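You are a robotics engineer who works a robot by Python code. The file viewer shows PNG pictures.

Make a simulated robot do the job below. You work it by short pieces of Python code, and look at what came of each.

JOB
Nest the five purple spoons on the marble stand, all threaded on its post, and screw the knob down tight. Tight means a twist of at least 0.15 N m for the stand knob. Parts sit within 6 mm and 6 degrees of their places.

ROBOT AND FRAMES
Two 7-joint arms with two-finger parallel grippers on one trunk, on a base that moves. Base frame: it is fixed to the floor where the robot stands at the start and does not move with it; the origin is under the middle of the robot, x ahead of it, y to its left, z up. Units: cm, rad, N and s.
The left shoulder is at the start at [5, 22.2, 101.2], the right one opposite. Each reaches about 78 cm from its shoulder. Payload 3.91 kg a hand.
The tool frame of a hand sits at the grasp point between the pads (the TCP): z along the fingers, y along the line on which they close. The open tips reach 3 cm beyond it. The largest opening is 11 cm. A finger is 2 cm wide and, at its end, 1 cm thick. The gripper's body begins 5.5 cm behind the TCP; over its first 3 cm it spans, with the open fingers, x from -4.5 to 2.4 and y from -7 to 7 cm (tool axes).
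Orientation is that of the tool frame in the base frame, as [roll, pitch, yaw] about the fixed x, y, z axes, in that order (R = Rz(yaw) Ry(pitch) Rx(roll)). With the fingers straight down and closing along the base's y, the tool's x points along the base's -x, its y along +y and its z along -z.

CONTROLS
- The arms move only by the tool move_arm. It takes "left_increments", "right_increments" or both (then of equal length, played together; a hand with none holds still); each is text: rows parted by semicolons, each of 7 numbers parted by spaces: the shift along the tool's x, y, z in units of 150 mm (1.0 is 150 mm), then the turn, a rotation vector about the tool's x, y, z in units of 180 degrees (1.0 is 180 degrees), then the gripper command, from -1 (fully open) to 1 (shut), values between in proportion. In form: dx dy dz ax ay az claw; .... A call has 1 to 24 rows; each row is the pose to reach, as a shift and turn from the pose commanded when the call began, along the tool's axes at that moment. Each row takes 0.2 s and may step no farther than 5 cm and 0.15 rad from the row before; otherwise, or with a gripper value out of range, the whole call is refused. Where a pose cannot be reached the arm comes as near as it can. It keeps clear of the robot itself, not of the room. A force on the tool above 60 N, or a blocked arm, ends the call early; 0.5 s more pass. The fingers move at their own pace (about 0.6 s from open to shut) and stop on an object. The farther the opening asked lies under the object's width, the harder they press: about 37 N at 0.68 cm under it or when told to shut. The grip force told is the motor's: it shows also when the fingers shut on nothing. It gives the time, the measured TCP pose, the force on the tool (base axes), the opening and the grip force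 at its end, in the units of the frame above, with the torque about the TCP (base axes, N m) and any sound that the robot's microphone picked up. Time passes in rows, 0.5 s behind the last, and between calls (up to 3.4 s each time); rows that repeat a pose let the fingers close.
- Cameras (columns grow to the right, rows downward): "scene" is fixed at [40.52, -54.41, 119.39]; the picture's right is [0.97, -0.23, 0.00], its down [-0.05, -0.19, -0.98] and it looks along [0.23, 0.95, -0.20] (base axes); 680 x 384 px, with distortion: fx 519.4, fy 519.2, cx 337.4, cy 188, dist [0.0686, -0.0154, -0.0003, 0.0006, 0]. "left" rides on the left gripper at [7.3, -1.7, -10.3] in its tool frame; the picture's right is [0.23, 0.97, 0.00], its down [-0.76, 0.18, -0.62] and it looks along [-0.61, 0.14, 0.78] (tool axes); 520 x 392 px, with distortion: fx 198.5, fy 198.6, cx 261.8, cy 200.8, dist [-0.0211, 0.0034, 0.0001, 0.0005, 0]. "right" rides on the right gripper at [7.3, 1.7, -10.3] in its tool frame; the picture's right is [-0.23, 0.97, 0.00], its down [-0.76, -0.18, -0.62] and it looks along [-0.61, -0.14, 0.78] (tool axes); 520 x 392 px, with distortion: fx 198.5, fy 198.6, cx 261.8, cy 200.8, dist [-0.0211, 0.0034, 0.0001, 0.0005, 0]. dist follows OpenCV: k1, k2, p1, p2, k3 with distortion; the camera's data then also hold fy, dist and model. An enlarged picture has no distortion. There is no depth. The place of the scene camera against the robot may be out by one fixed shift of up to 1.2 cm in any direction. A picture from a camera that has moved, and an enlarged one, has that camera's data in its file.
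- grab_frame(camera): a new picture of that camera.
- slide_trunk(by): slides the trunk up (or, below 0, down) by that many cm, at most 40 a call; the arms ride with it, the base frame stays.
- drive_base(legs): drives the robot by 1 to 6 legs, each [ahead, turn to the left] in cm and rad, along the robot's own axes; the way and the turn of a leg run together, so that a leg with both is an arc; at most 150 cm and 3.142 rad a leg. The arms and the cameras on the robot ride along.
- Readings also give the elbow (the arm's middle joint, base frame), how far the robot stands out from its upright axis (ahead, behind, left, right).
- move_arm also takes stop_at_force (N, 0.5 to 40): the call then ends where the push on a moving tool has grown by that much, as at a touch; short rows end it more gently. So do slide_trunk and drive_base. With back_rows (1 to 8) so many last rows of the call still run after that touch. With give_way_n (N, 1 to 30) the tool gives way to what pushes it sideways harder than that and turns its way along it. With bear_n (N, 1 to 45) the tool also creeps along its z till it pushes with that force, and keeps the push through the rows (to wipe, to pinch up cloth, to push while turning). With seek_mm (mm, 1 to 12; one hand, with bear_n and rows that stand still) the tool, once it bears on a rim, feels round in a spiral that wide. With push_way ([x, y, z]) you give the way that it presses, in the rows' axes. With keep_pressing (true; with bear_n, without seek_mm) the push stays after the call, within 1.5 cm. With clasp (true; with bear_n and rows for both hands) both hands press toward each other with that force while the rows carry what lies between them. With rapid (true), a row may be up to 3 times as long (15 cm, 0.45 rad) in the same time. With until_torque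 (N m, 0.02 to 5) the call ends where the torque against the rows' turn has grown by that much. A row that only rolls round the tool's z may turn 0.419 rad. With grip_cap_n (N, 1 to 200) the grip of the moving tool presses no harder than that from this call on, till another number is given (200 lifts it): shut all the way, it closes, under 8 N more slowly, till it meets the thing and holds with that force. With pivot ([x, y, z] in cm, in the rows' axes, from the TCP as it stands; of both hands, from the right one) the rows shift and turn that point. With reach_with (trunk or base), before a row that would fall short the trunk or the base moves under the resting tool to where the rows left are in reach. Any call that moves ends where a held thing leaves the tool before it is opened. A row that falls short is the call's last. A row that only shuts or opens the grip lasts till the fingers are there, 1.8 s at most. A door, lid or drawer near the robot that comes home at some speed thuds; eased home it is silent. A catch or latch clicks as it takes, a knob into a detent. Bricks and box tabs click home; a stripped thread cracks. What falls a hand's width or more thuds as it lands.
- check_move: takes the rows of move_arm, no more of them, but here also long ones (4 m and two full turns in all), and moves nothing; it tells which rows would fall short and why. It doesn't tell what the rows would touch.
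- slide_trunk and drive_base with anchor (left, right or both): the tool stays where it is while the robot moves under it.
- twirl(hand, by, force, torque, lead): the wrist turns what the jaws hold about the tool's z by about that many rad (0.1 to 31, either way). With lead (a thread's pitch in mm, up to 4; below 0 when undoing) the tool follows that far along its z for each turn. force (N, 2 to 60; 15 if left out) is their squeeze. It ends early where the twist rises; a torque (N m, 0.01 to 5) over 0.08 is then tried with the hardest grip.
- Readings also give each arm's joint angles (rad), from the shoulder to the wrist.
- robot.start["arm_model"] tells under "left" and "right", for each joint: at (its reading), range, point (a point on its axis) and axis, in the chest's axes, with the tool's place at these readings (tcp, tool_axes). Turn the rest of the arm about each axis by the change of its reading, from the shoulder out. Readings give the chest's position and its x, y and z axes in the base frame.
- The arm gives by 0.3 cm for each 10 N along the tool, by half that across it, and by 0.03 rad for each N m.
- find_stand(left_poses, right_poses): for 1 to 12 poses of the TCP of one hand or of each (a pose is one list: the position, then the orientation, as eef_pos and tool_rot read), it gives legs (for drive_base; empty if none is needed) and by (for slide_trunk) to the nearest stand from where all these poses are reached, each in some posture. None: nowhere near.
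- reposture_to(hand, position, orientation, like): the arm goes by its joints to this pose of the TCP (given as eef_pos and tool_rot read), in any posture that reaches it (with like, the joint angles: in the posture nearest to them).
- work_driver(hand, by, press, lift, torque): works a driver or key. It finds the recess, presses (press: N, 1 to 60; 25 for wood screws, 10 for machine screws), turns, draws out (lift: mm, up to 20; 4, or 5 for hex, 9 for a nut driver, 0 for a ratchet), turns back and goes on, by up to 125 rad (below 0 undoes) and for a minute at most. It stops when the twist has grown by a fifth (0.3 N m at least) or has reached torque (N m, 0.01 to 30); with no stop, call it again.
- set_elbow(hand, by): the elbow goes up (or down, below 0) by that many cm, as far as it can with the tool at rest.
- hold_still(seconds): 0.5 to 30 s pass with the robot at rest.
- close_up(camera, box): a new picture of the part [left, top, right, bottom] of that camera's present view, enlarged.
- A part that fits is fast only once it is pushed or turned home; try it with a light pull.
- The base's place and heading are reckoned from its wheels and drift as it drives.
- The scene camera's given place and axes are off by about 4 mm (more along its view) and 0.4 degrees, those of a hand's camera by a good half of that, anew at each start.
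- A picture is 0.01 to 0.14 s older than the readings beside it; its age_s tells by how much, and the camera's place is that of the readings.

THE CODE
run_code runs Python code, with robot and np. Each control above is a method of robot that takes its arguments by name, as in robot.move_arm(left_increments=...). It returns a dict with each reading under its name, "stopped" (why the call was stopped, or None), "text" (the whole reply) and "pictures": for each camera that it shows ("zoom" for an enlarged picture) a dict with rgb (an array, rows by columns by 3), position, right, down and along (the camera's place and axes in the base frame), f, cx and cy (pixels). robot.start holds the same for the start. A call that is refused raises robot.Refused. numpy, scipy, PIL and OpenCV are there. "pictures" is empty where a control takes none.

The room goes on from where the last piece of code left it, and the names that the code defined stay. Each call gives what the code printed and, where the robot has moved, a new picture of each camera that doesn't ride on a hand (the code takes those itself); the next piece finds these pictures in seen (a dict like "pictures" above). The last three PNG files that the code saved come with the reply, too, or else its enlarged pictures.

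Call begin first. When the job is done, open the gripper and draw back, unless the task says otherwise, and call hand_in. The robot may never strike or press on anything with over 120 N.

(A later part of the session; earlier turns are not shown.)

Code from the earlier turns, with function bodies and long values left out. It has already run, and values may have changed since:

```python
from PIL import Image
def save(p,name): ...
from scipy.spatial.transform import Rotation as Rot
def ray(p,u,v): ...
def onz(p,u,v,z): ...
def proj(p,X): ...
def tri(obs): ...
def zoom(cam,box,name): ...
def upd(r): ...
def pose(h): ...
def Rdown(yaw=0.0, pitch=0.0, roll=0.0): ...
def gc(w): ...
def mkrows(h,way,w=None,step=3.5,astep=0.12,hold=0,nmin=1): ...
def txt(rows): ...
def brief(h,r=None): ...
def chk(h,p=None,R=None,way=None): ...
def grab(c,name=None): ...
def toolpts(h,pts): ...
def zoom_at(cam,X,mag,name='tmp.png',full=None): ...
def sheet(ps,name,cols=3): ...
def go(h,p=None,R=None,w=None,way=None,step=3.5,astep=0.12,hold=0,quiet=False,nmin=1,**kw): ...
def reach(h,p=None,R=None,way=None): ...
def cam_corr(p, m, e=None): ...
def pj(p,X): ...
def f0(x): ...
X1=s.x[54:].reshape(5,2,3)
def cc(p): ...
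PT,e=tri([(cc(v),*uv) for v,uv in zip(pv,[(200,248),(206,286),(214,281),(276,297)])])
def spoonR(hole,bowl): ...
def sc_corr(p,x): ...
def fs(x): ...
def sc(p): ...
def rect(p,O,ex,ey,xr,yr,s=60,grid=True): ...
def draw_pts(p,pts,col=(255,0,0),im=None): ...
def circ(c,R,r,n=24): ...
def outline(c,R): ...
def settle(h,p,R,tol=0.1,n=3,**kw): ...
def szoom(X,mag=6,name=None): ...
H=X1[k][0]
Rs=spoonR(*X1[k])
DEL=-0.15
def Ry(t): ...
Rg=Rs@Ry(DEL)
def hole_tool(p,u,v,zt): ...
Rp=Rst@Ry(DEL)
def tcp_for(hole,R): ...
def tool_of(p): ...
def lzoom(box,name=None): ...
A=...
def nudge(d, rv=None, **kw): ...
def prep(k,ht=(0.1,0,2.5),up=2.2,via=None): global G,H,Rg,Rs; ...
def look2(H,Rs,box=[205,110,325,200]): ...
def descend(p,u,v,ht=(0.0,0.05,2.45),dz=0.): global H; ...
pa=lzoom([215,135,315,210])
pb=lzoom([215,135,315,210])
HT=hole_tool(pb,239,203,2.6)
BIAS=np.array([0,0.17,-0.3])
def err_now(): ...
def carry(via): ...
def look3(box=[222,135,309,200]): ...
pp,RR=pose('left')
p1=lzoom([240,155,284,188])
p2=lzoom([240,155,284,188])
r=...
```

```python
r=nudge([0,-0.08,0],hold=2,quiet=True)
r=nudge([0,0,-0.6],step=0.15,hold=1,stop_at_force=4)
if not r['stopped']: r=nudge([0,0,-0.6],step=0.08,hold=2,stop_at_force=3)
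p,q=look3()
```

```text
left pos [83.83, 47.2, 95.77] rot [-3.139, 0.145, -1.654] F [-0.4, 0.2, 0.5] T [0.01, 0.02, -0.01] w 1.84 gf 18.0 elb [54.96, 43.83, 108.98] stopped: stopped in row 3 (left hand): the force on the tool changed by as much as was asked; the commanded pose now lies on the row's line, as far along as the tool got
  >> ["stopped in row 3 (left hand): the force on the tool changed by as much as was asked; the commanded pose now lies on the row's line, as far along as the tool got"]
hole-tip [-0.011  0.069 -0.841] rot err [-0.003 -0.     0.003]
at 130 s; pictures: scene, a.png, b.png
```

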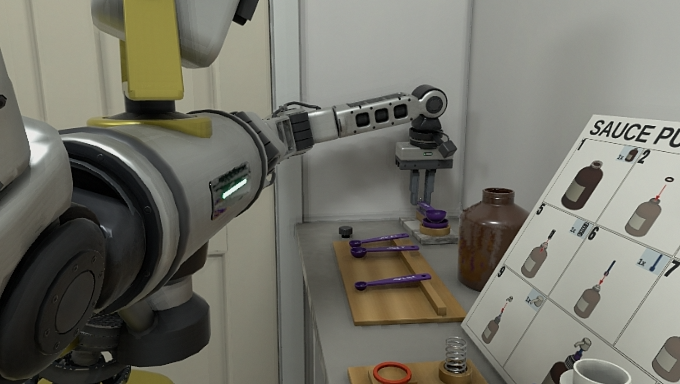

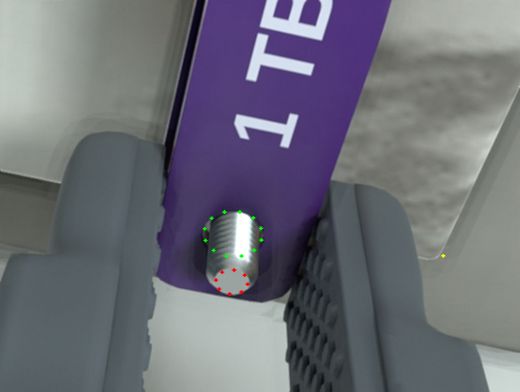

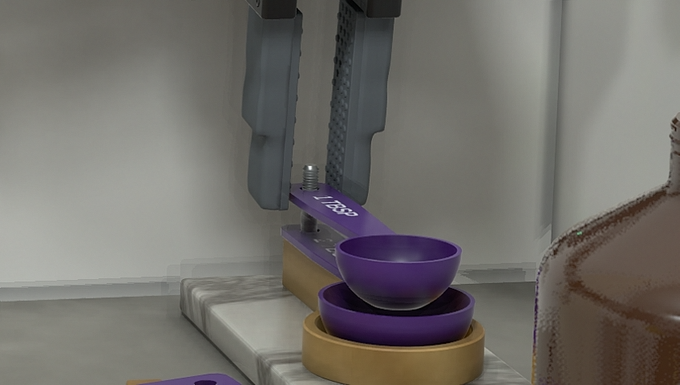

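```python
r=nudge([0,-0.1,0.12],hold=3); p1=lzoom([240,155,284,188])
r=nudge([0,0,-0.75],step=0.15,hold=1,stop_at_force=4)
if not r['stopped']: r=nudge([0,0,-0.6],step=0.08,hold=2,stop_at_force=3)
p,q=look3(); p2=lzoom([240,155,284,188]); sheet([p1,p2],'c.png',2)
```

```text
left pos [84.03, 47.16, 95.85] rot [-3.139, 0.149, -1.656] F [0.3, 0.5, -0.3] T [-0.01, -0.01, -0.02] w 1.84 gf 18.4 elb [55.16, 43.61, 109.1] stopped: None
left pos [83.75, 47.1, 95.82] rot [-3.14, 0.149, -1.654] F [-0.1, 0.8, 0.2] T [0.03, 0.0, 0.0] w 1.84 gf 18.3 elb [55.14, 44.08, 109.0] stopped: stopped in row 3 (left hand): the force on the tool changed by as much as was asked; the commanded pose now lies on the row's line, as far along as the tool got
  >> ["stopped in row 3 (left hand): the force on the tool changed by as much as was asked; the commanded pose now lies on the row's line, as far along as the tool got"]
hole-tip [ 0.055 -0.221 -0.79 ] rot err [-0.003 -0.001  0.006]
at 132 s; pictures: scene, a.png, b.png, c.png
```

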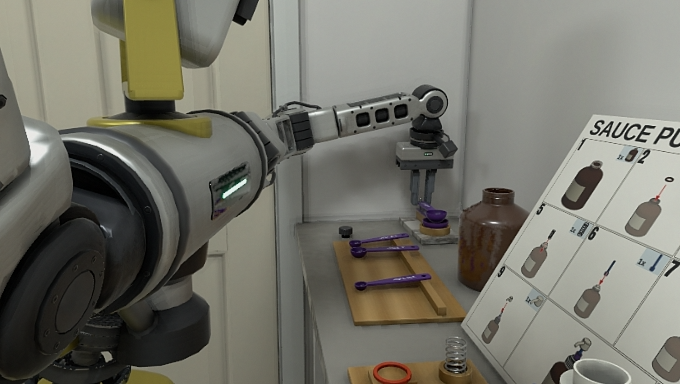

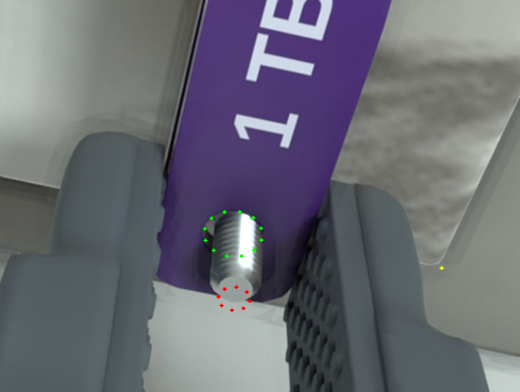

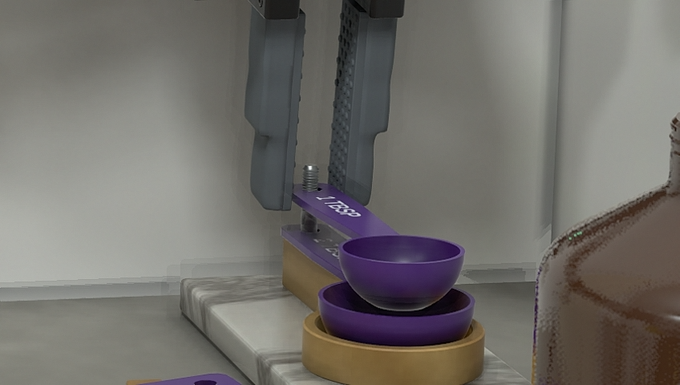

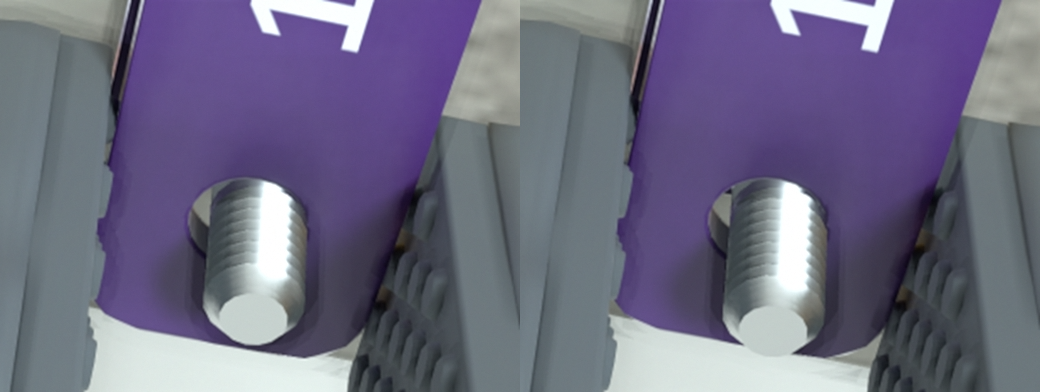

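```python
r=nudge([-0.07,0.03,0.1],hold=3); p1=lzoom([240,155,284,188])
r=nudge([0,0,-0.7],step=0.15,hold=1,stop_at_force=4)
if not r['stopped']: r=nudge([0,0,-0.6],step=0.08,hold=2,stop_at_force=3)
p,q=look3(); p2=lzoom([240,155,284,188]); sheet([p1,p2],'c.png',2)
```

```text
left pos [83.84, 47.14, 95.93] rot [-3.138, 0.149, -1.654] F [0.5, -0.1, 0.6] T [0.0, -0.01, -0.01] w 1.84 gf 17.9 elb [55.38, 43.85, 109.23] stopped: None
left pos [83.87, 47.11, 95.24] rot [-3.138, 0.149, -1.654] F [0.4, -1.0, -0.1] T [0.04, 0.0, -0.02] w 1.84 gf 17.8 elb [55.19, 43.82, 109.07] stopped: None
left pos [83.77, 47.12, 94.91] rot [-3.138, 0.147, -1.654] F [0.2, -0.7, 0.8] T [0.0, 0.0, 0.04] w 1.84 gf 18.1 elb [54.95, 44.16, 108.93] stopped: stopped in row 9 (left hand): the force on the tool changed by as much as was asked; the commanded pose now lies on the row's line, as far along as the tool got
  >> ["stopped in row 9 (left hand): the force on the tool changed by as much as was asked; the commanded pose now lies on the row's line, as far along as the tool got"]
hole-tip [-0.085 -0.052 -1.692] rot err [-0.002 -0.001  0.005]
at 137 s; pictures: scene, a.png, b.png, c.png
```

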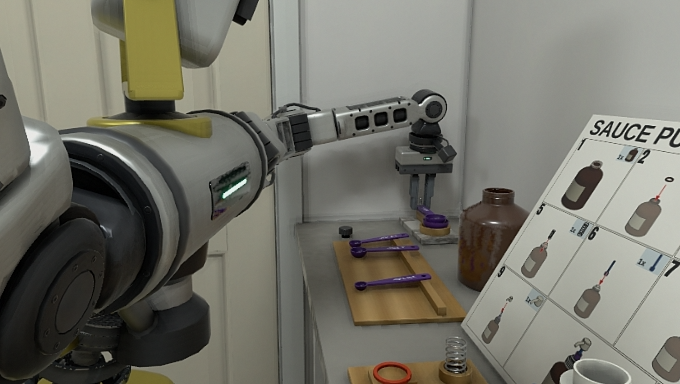

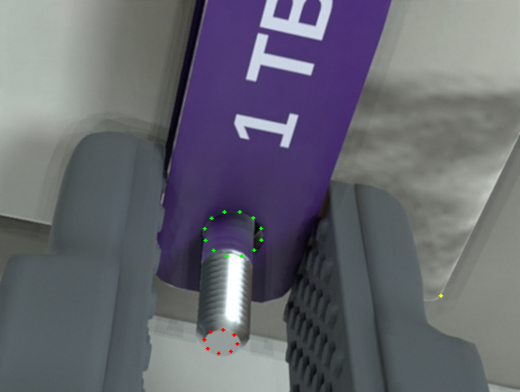

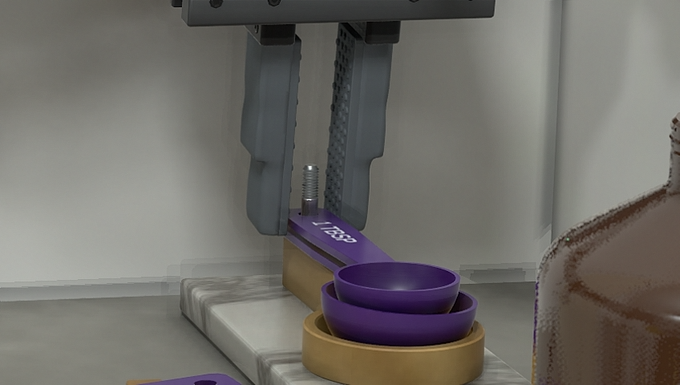

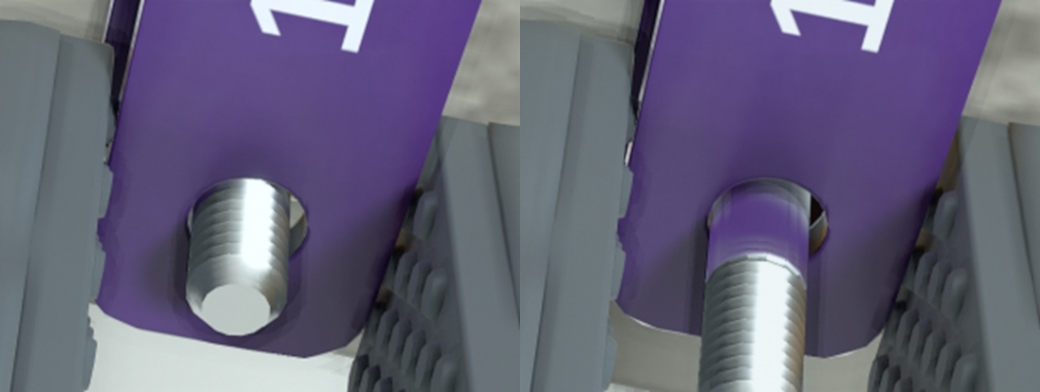

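```python
def release():
    r=nudge([0.03,0,0.08],hold=1,quiet=True)
    r=go('left',w=3.2,hold=3,quiet=True)
    pp,RR=pose('left')
    r=go('left',way=[(pp+[0,0,4],RR),(pp+[0,-4,7],RR)],step=1.5,hold=1)
    p=lzoom([150,10,370,176],'a.png'); q=szoom(PT+[0,-5,-2.5],6,'b.png'); return p
p=release()
```

```text
left pos [83.71, 43.09, 101.91] rot [-3.138, 0.149, -1.654] F [-0.2, -0.8, 0.5] T [-0.01, 0.0, 0.04] w 3.22 gf 0.0 elb [56.36, 43.24, 110.74] stopped: None
at 140 s; pictures: scene, a.png, b.png
```

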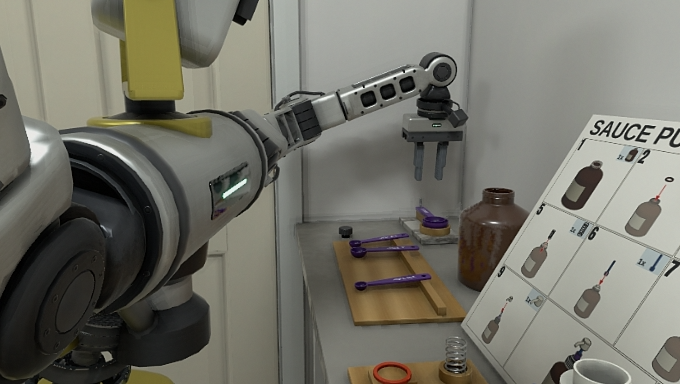

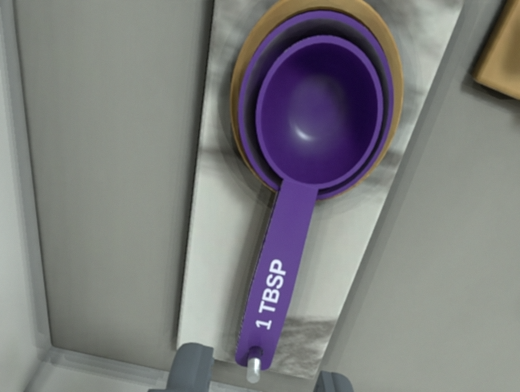

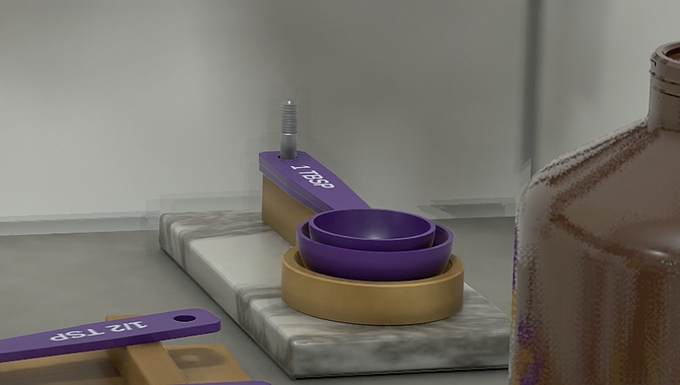

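```python
r=upd(robot.set_elbow(hand='left',by=12)); brief('left',r)
prep(2,via=[([79,36,103],Rdown(0.7)@Ry(-.15))])
p,q=look2(H,Rs)
```

```text
left pos [83.78, 43.14, 101.85] rot [-3.138, 0.149, -1.654] F [0.1, -0.3, -0.8] T [0.02, -0.02, -0.02] w 3.22 gf 0.1 elb [54.77, 40.05, 123.11] stopped: None
left pos [73.61, 27.1, 99.74] rot [-3.14, 0.177, 3.0] F [-0.3, 0.0, -0.2] T [-0.01, 0.0, -0.03] w 3.22 gf 0.1 elb [46.34, 43.14, 120.5] stopped: None
left pos [73.79, 27.12, 95.05] rot [-3.139, 0.173, 3.002] F [-0.2, -0.3, -0.9] T [0.01, -0.01, 0.0] w 3.22 gf 0.1 elb [47.4, 43.83, 120.28] stopped: None
at 148 s; pictures: scene, a.png, b.png
```

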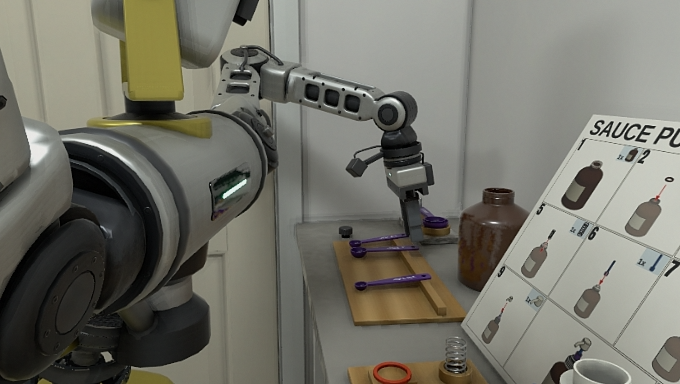

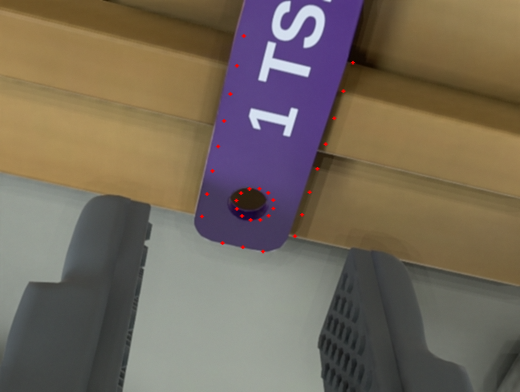

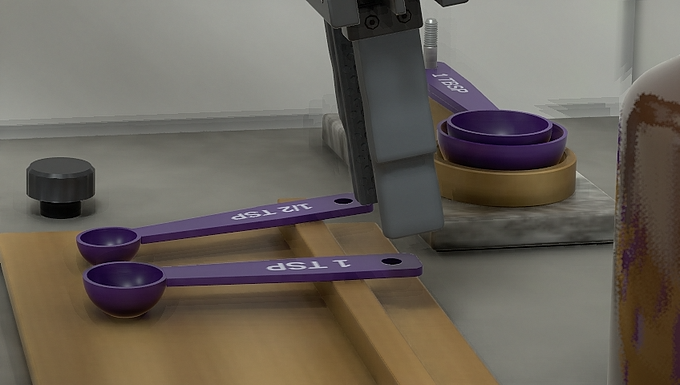

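```python
p=descend(p,248,204,ht=(0.1,0.05,2.62),dz=0.0)
```

```text
move [ 0.04   0.003 -2.168]
left pos [73.92, 27.29, 92.95] rot [-3.137, 0.175, 3.001] F [1.1, 0.3, -0.1] T [0.01, -0.04, 0.01] w 3.22 gf 0.1 elb [47.61, 43.58, 119.38] stopped: None
at 151 s; pictures: scene, a.png, b.png
```

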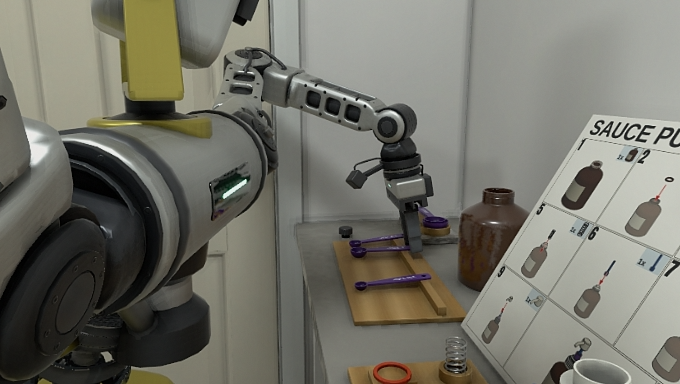

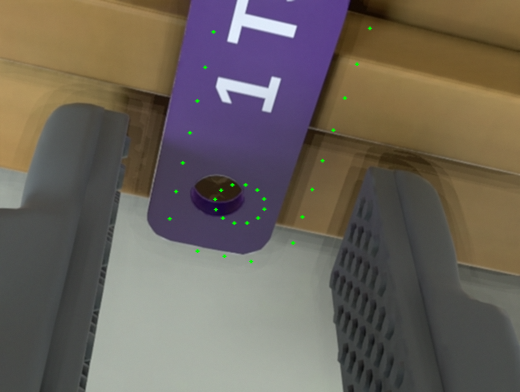

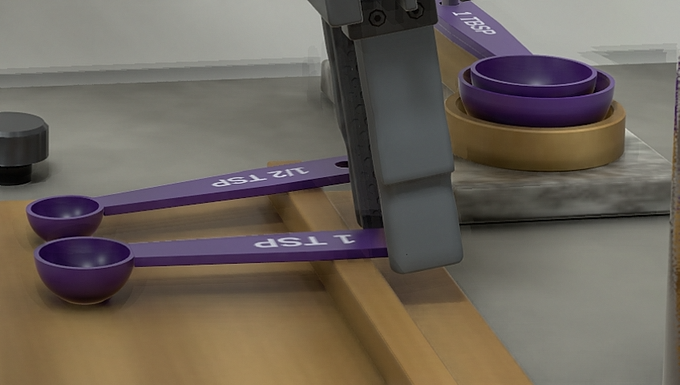

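```python
pp,RR=pose('left')
r=go('left',pp+[-0.03,-0.3,-0.25],Rg,hold=2,step=0.2,stop_at_force=3)
p0=lzoom([215,135,315,210])
def close_lift():
    global pa,pb
    r=go('left',w=0,hold=3,grip_cap_n=20)
    q=szoom(H+[-2,0,1.5],6,'b.png')
    pa=lzoom([215,135,315,210])
    pp,RR=pose('left')
    r=go('left',pp+[-0.2,0,3],RR,step=0.8,hold=1)
    pb=lzoom([215,135,315,210]); sheet([p0,pa,pb],'a.png',3)
close_lift()
```

```text
left pos [73.9, 26.85, 92.77] rot [3.139, 0.175, 3.007] F [0.1, -1.5, -0.7] T [0.0, -0.01, 0.0] w 3.22 gf 0.1 elb [48.05, 43.85, 119.24] stopped: None
left pos [73.89, 26.86, 92.79] rot [3.138, 0.177, 3.008] F [0.5, 0.3, 0.6] T [0.0, -0.01, -0.01] w 1.82 gf 17.3 elb [48.23, 43.92, 119.57] stopped: None
left pos [73.66, 27.13, 95.71] rot [3.138, 0.177, 3.008] F [0.3, 0.0, -0.3] T [0.02, -0.01, 0.01] w 1.82 gf 16.7 elb [47.32, 43.97, 120.11] stopped: None
at 155 s; pictures: scene, b.png, a.png
```

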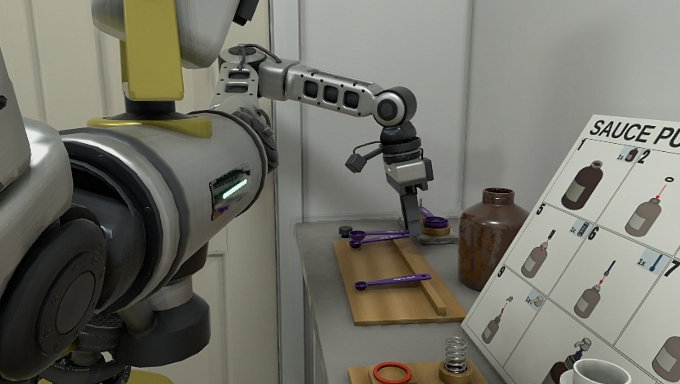

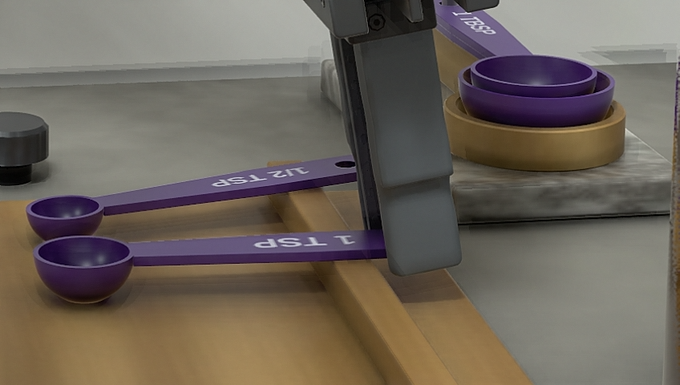

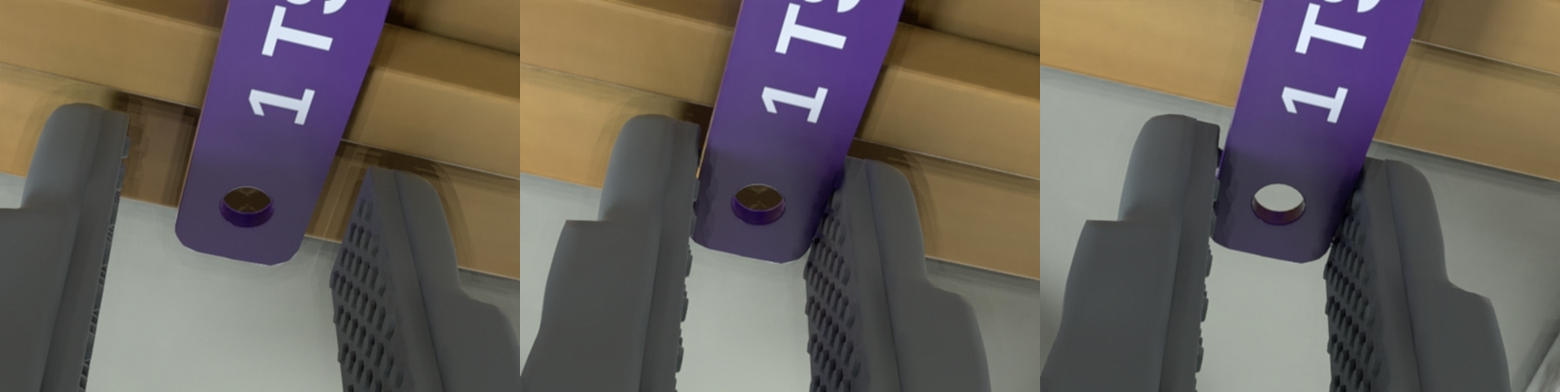

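```python
HT=hole_tool(pb,238.5,204,2.67); print(HT)
pp,RR=pose('left')
carry([([74,28,101],RR),([78,38,102],Rdown(0.7)@Ry(DEL))])
p,q=look3()
```

```text
[0.065 0.045 2.67 ]
e [0.093 0.139 1.586] [ 0.008 -0.001 -0.003]
left pos [83.83, 47.03, 97.34] rot [3.141, 0.148, -1.662] F [-1.0, 0.5, -0.1] T [0.0, -0.02, -0.01] w 1.82 gf 17.1 elb [54.85, 41.78, 119.94] stopped: None
hole-tip [ 0.073 -0.171  0.797] rot err [-0.003  0.001 -0.001]
at 161 s; pictures: scene, a.png, b.png
```

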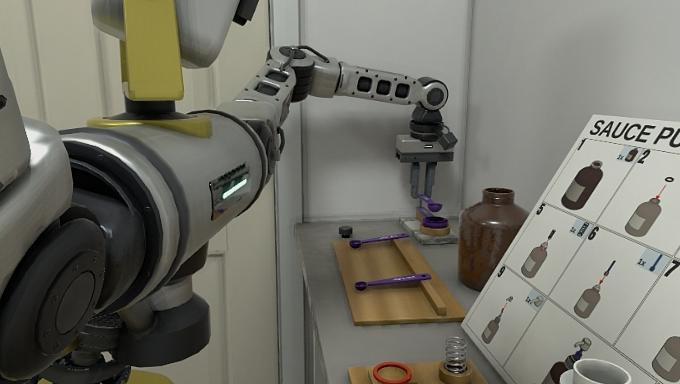

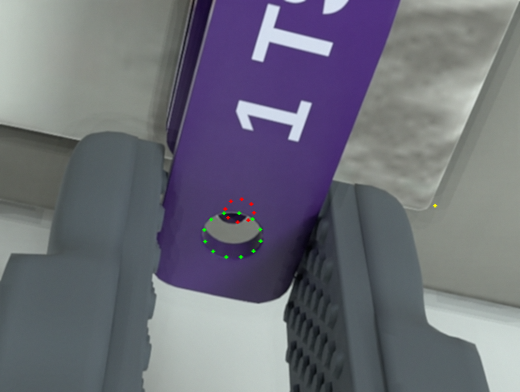

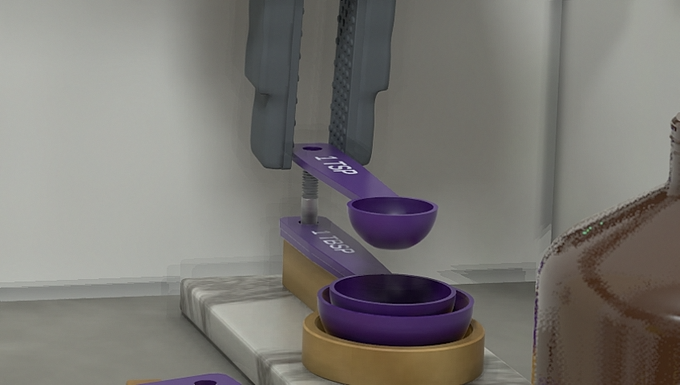

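```python
r=nudge([0.03,0.08,-0.3],[0,0,0.012],step=0.15,hold=2,stop_at_force=3,quiet=True)
p1=lzoom([240,155,284,188])
if not r['stopped']: r=nudge([0,0,-0.8],step=0.15,hold=2,stop_at_force=4)
p,q=look3(); p2=lzoom([240,155,284,188]); sheet([p1,p2],'c.png',2)
```

```text
left pos [83.7, 47.06, 96.18] rot [-3.14, 0.149, -1.644] F [-0.3, -0.1, 0.3] T [0.02, -0.01, -0.01] w 1.82 gf 17.1 elb [55.05, 42.0, 119.26] stopped: None
hole-tip [-0.013 -0.09  -0.479] rot err [-0.003 -0.002  0.014]
at 164 s; pictures: scene, a.png, b.png, c.png
```

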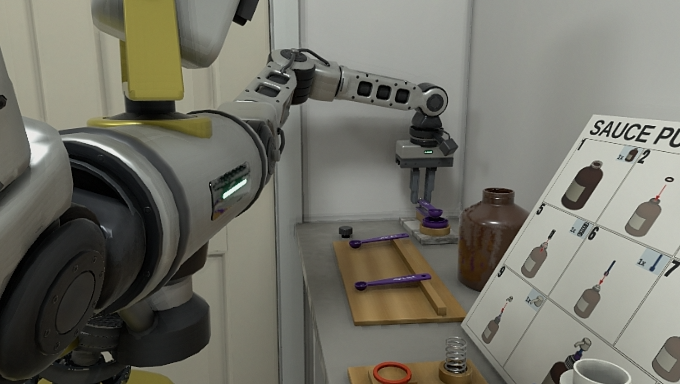

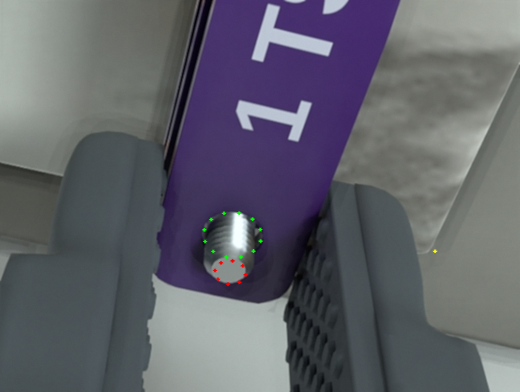

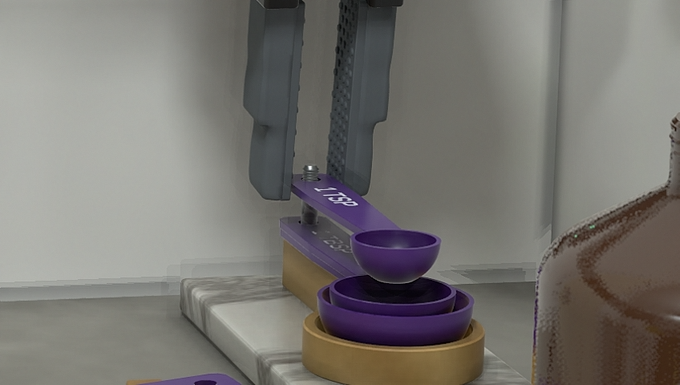

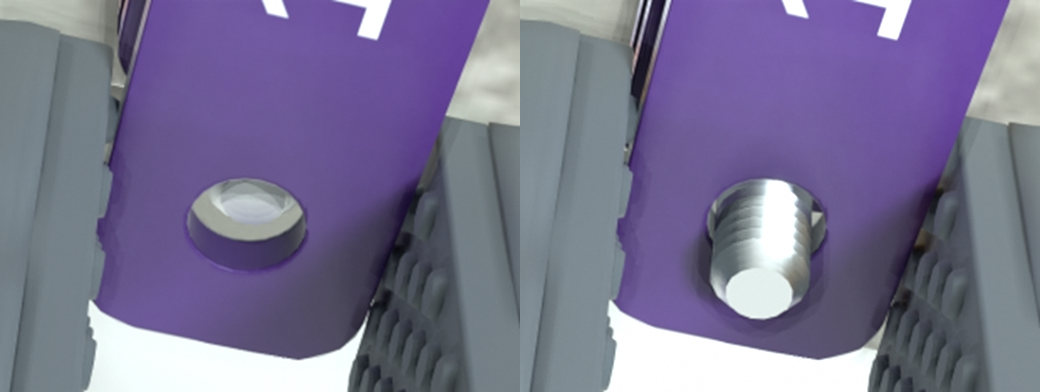

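```python
r=nudge([0.0,0,-0.9],step=0.1,hold=2,stop_at_force=3.5)
p,q=look3(); p2=lzoom([240,155,284,188],'c.png')
```

```text
left pos [83.75, 47.09, 95.82] rot [-3.141, 0.147, -1.644] F [-1.6, 1.0, 0.7] T [0.03, 0.02, 0.03] w 1.82 gf 17.0 elb [55.11, 42.1, 119.03] stopped: stopped in row 7 (left hand): the force on the tool changed by as much as was asked; the commanded pose now lies on the row's line, as far along as the tool got
  >> ["stopped in row 7 (left hand): the force on the tool changed by as much as was asked; the commanded pose now lies on the row's line, as far along as the tool got"]
hole-tip [-0.062 -0.079 -0.773] rot err [-0.004 -0.     0.016]
at 166 s; pictures: scene, a.png, b.png, c.png
```

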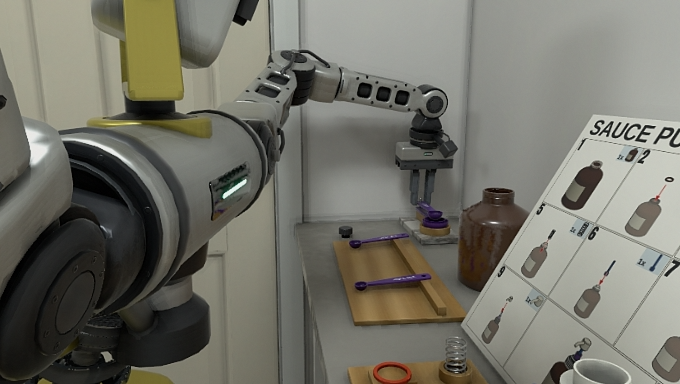

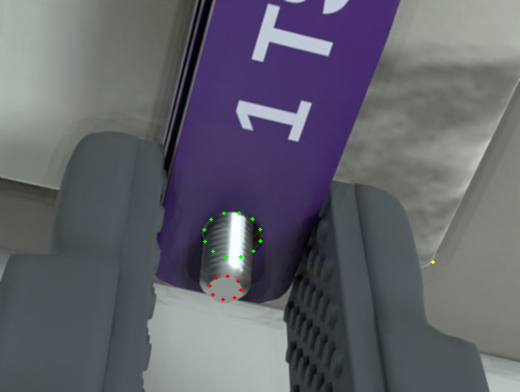

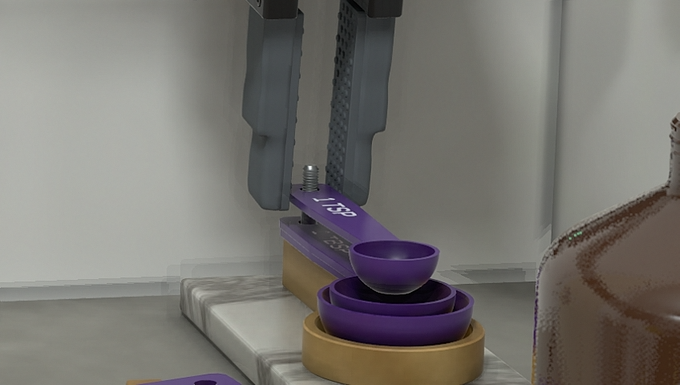

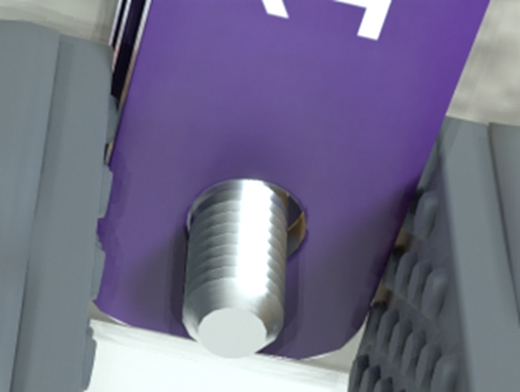

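```python
r=nudge([0.06,0.04,0.1],hold=3,quiet=True); p1=lzoom([240,155,284,188])
r=nudge([0,0,-0.7],step=0.1,hold=2,stop_at_force=3.5)
p,q=look3(); p2=lzoom([240,155,284,188]); sheet([p1,p2],'c.png',2)
```

```text
left pos [83.79, 47.12, 95.73] rot [-3.141, 0.147, -1.644] F [0.2, -0.6, 0.3] T [-0.01, -0.02, 0.0] w 1.82 gf 17.2 elb [54.98, 42.29, 119.28] stopped: stopped in row 5 (left hand): the force on the tool changed by as much as was asked; the commanded pose now lies on the row's line, as far along as the tool got
  >> ["stopped in row 5 (left hand): the force on the tool changed by as much as was asked; the commanded pose now lies on the row's line, as far along as the tool got"]
hole-tip [-0.042 -0.1   -0.744] rot err [-0.004  0.     0.014]
at 168 s; pictures: scene, a.png, b.png, c.png
```

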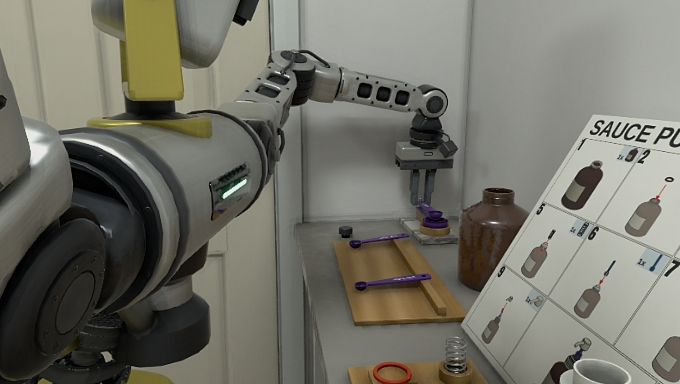

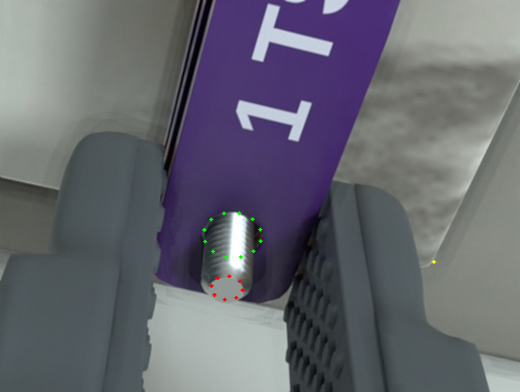

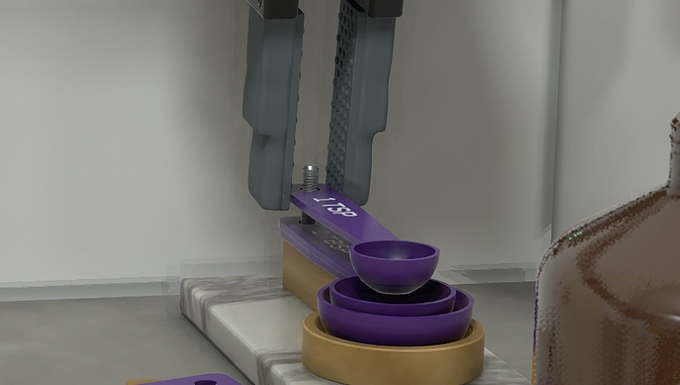

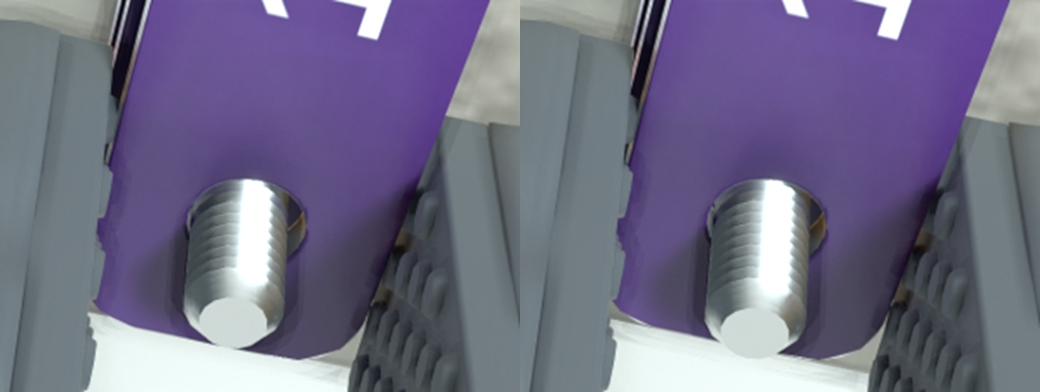

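```python
r=nudge([0.04,0.08,0.12],hold=3,quiet=True); p1=lzoom([240,155,284,188])
r=nudge([0,0,-0.72],step=0.1,hold=2,stop_at_force=3.5)
p,q=look3(); p2=lzoom([240,155,284,188]); sheet([p1,p2],'c.png',2)
```

```text
left pos [83.8, 47.23, 95.83] rot [-3.141, 0.147, -1.644] F [0.2, 0.4, -0.3] T [0.03, 0.01, 0.0] w 1.82 gf 17.1 elb [55.11, 41.84, 119.07] stopped: stopped in row 5 (left hand): the force on the tool changed by as much as was asked; the commanded pose now lies on the row's line, as far along as the tool got
  >> ["stopped in row 5 (left hand): the force on the tool changed by as much as was asked; the commanded pose now lies on the row's line, as far along as the tool got"]
hole-tip [ 0.078 -0.011 -0.865] rot err [-0.004 -0.001  0.016]
at 170 s; pictures: scene, a.png, b.png, c.png
```

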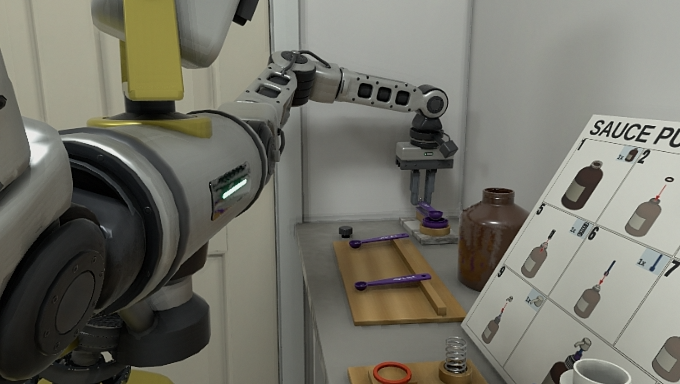

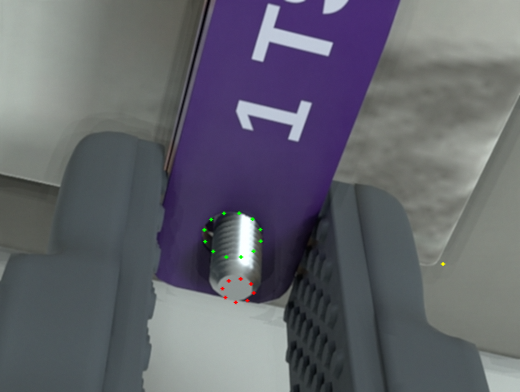

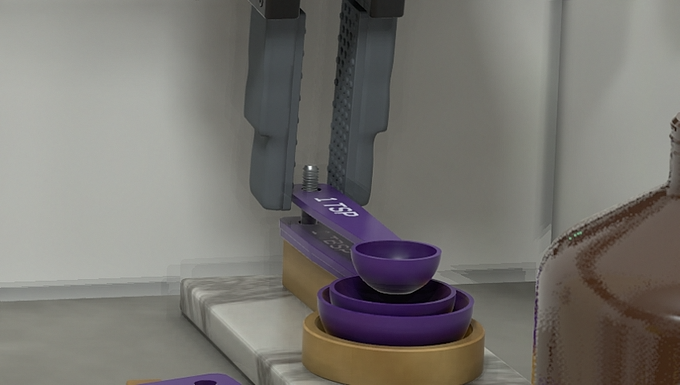

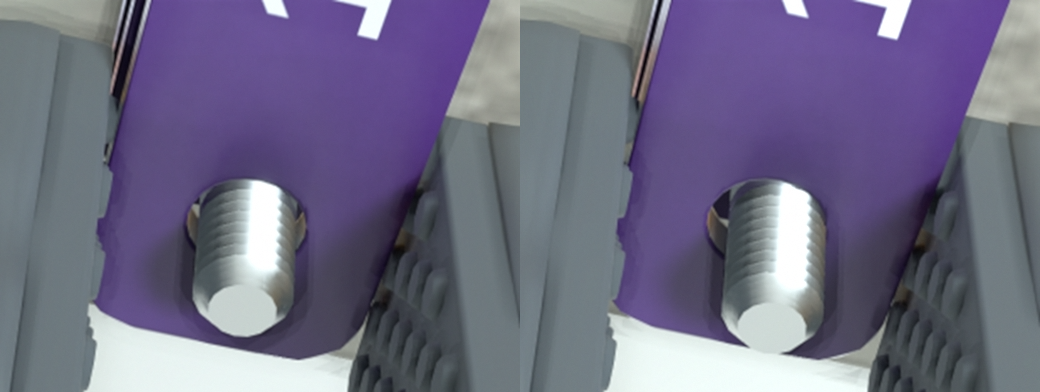

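```python
r=nudge([-0.07,0.0,0.02],hold=3,quiet=True); p1=lzoom([240,155,284,188])
r=nudge([0,0,-0.6],step=0.1,hold=2,stop_at_force=3.5)
p,q=look3(); p2=lzoom([240,155,284,188]); sheet([p1,p2],'c.png',2)
```

```text
left pos [83.7, 47.27, 95.17] rot [-3.141, 0.147, -1.644] F [0.1, 0.1, 0.8] T [0.02, -0.05, 0.04] w 1.82 gf 16.7 elb [55.33, 42.27, 118.46] stopped: None
hole-tip [-0.028  0.04  -1.402] rot err [-0.003  0.002  0.018]
at 173 s; pictures: scene, a.png, b.png, c.png
```

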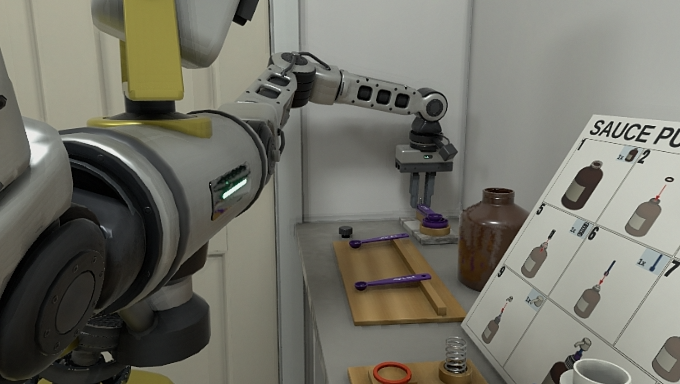

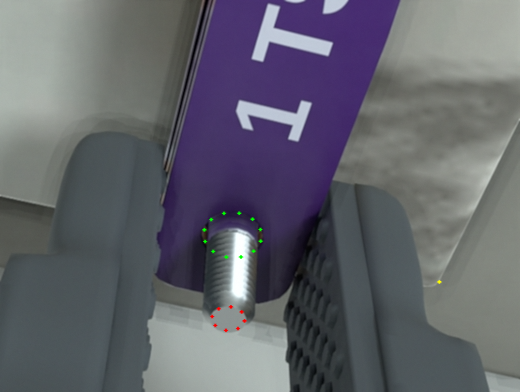

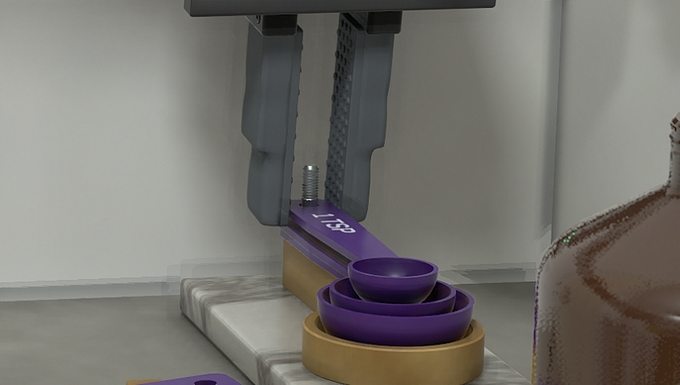

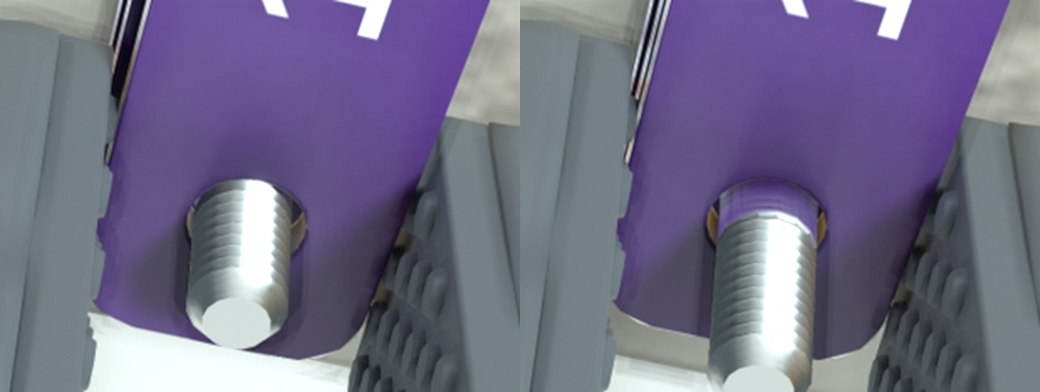

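```python
def release(yaw=0.):
    if yaw: r=nudge([0,0,0],[0,0,yaw],hold=2,quiet=True)
    r=go('left',w=3.2,hold=3,quiet=True)
    pp,RR=pose('left')
    r=go('left',way=[(pp+[0,0,4],RR),(pp+[0,-4,7],RR)],step=1.5,hold=1)
    p=lzoom([150,10,370,176],'a.png'); q=szoom(PT+[0,-5,-2.5],6,'b.png'); return p
p=release(0.008)
```

```text
left pos [83.76, 43.26, 102.3] rot [-3.142, 0.147, -1.635] F [-0.3, -0.5, -0.3] T [0.0, -0.01, 0.02] w 3.2 gf 0.1 elb [54.69, 40.7, 122.3] stopped: None
at 177 s; pictures: scene, a.png, b.png
```

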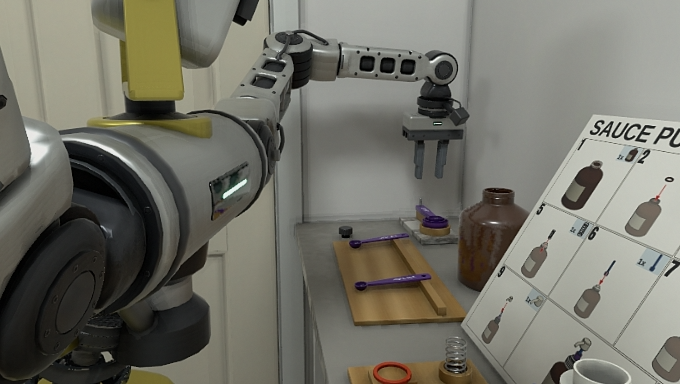

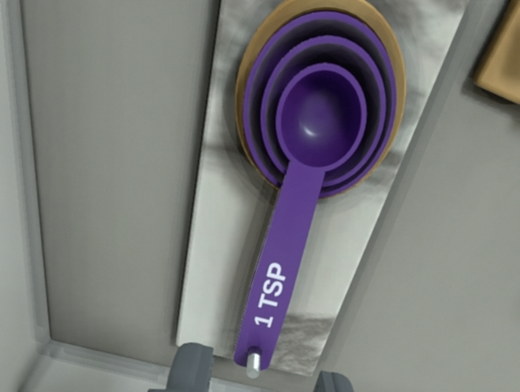

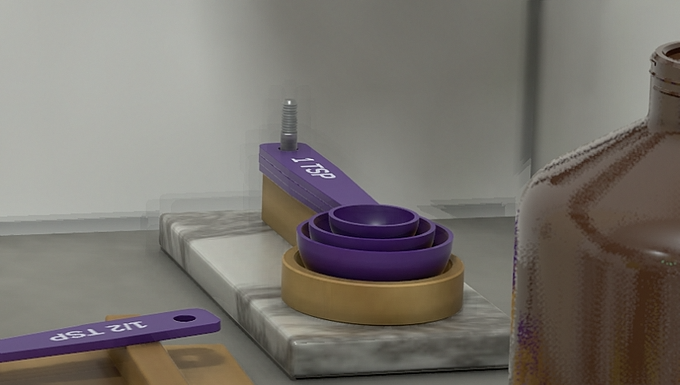

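```python
X1[3][0][2]=90.24; X1[3][1][2]=89.74
prep(3,ht=(0.55,0,2.6),via=[([79,38,103],Rdown(0.7)@Ry(-.15))])
p,q=look2(H,Rs)
```

```text
left pos [75.06, 34.11, 99.87] rot [-3.141, 0.203, -3.072] F [-0.6, -0.1, -0.1] T [0.0, -0.01, 0.01] w 3.2 gf 0.2 elb [43.96, 43.63, 121.06] stopped: None
left pos [75.03, 34.5, 95.04] rot [-3.138, 0.202, -3.061] F [0.1, -0.3, 1.1] T [-0.01, 0.01, -0.02] w 3.2 gf 0.1 elb [44.8, 43.81, 120.29] stopped: None
at 182 s; pictures: scene, a.png, b.png
```

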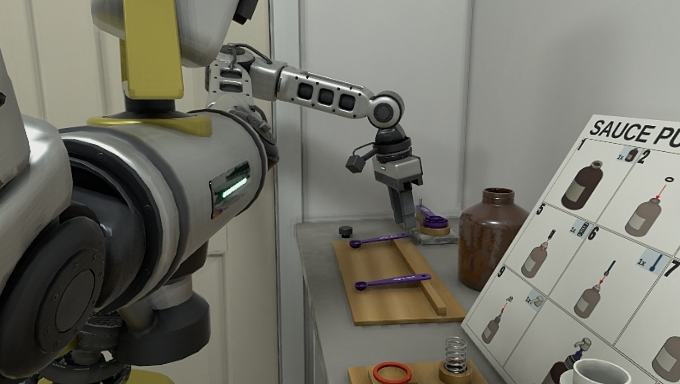

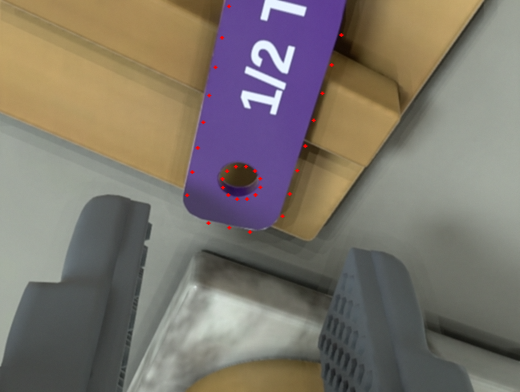

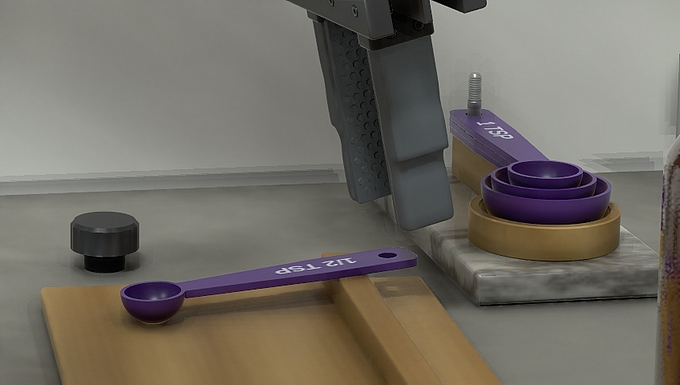

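```python
p=descend(p,238,179,ht=(0.5,0.05,2.55),dz=0.0)
```

```text
move [ 0.035 -0.278 -2.123]
left pos [75.1, 34.11, 92.78] rot [3.138, 0.201, -3.067] F [-0.4, -0.2, -0.3] T [-0.01, -0.01, -0.02] w 3.2 gf 0.0 elb [45.36, 44.03, 119.86] stopped: None
at 184 s; pictures: scene, a.png, b.png
```

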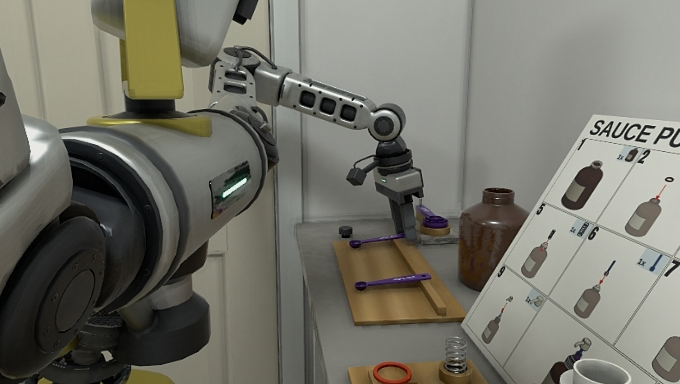

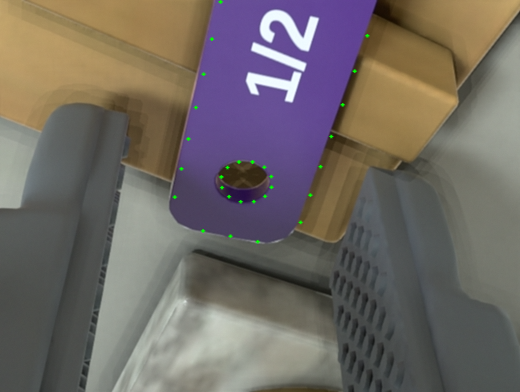

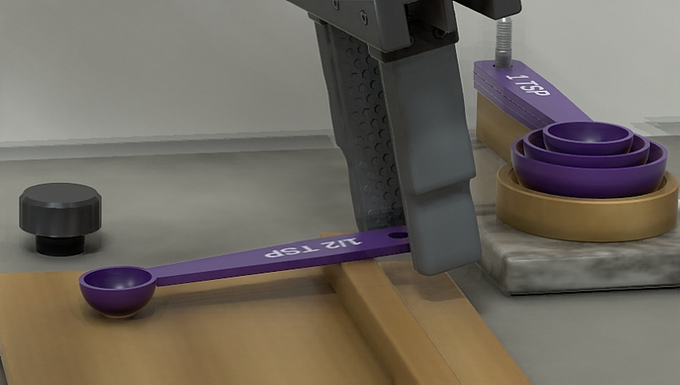

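```python
p0=p; close_lift()
```

```text
left pos [75.1, 34.11, 92.79] rot [3.138, 0.203, -3.067] F [-0.4, 0.2, 0.3] T [0.0, 0.03, 0.02] w 1.83 gf 18.6 elb [45.36, 44.03, 119.86] stopped: None
left pos [74.84, 34.05, 95.93] rot [3.138, 0.205, -3.064] F [-0.7, -0.4, 0.2] T [-0.02, -0.02, 0.02] w 1.83 gf 18.5 elb [44.76, 43.91, 120.15] stopped: None
at 187 s; pictures: scene, b.png, a.png
```

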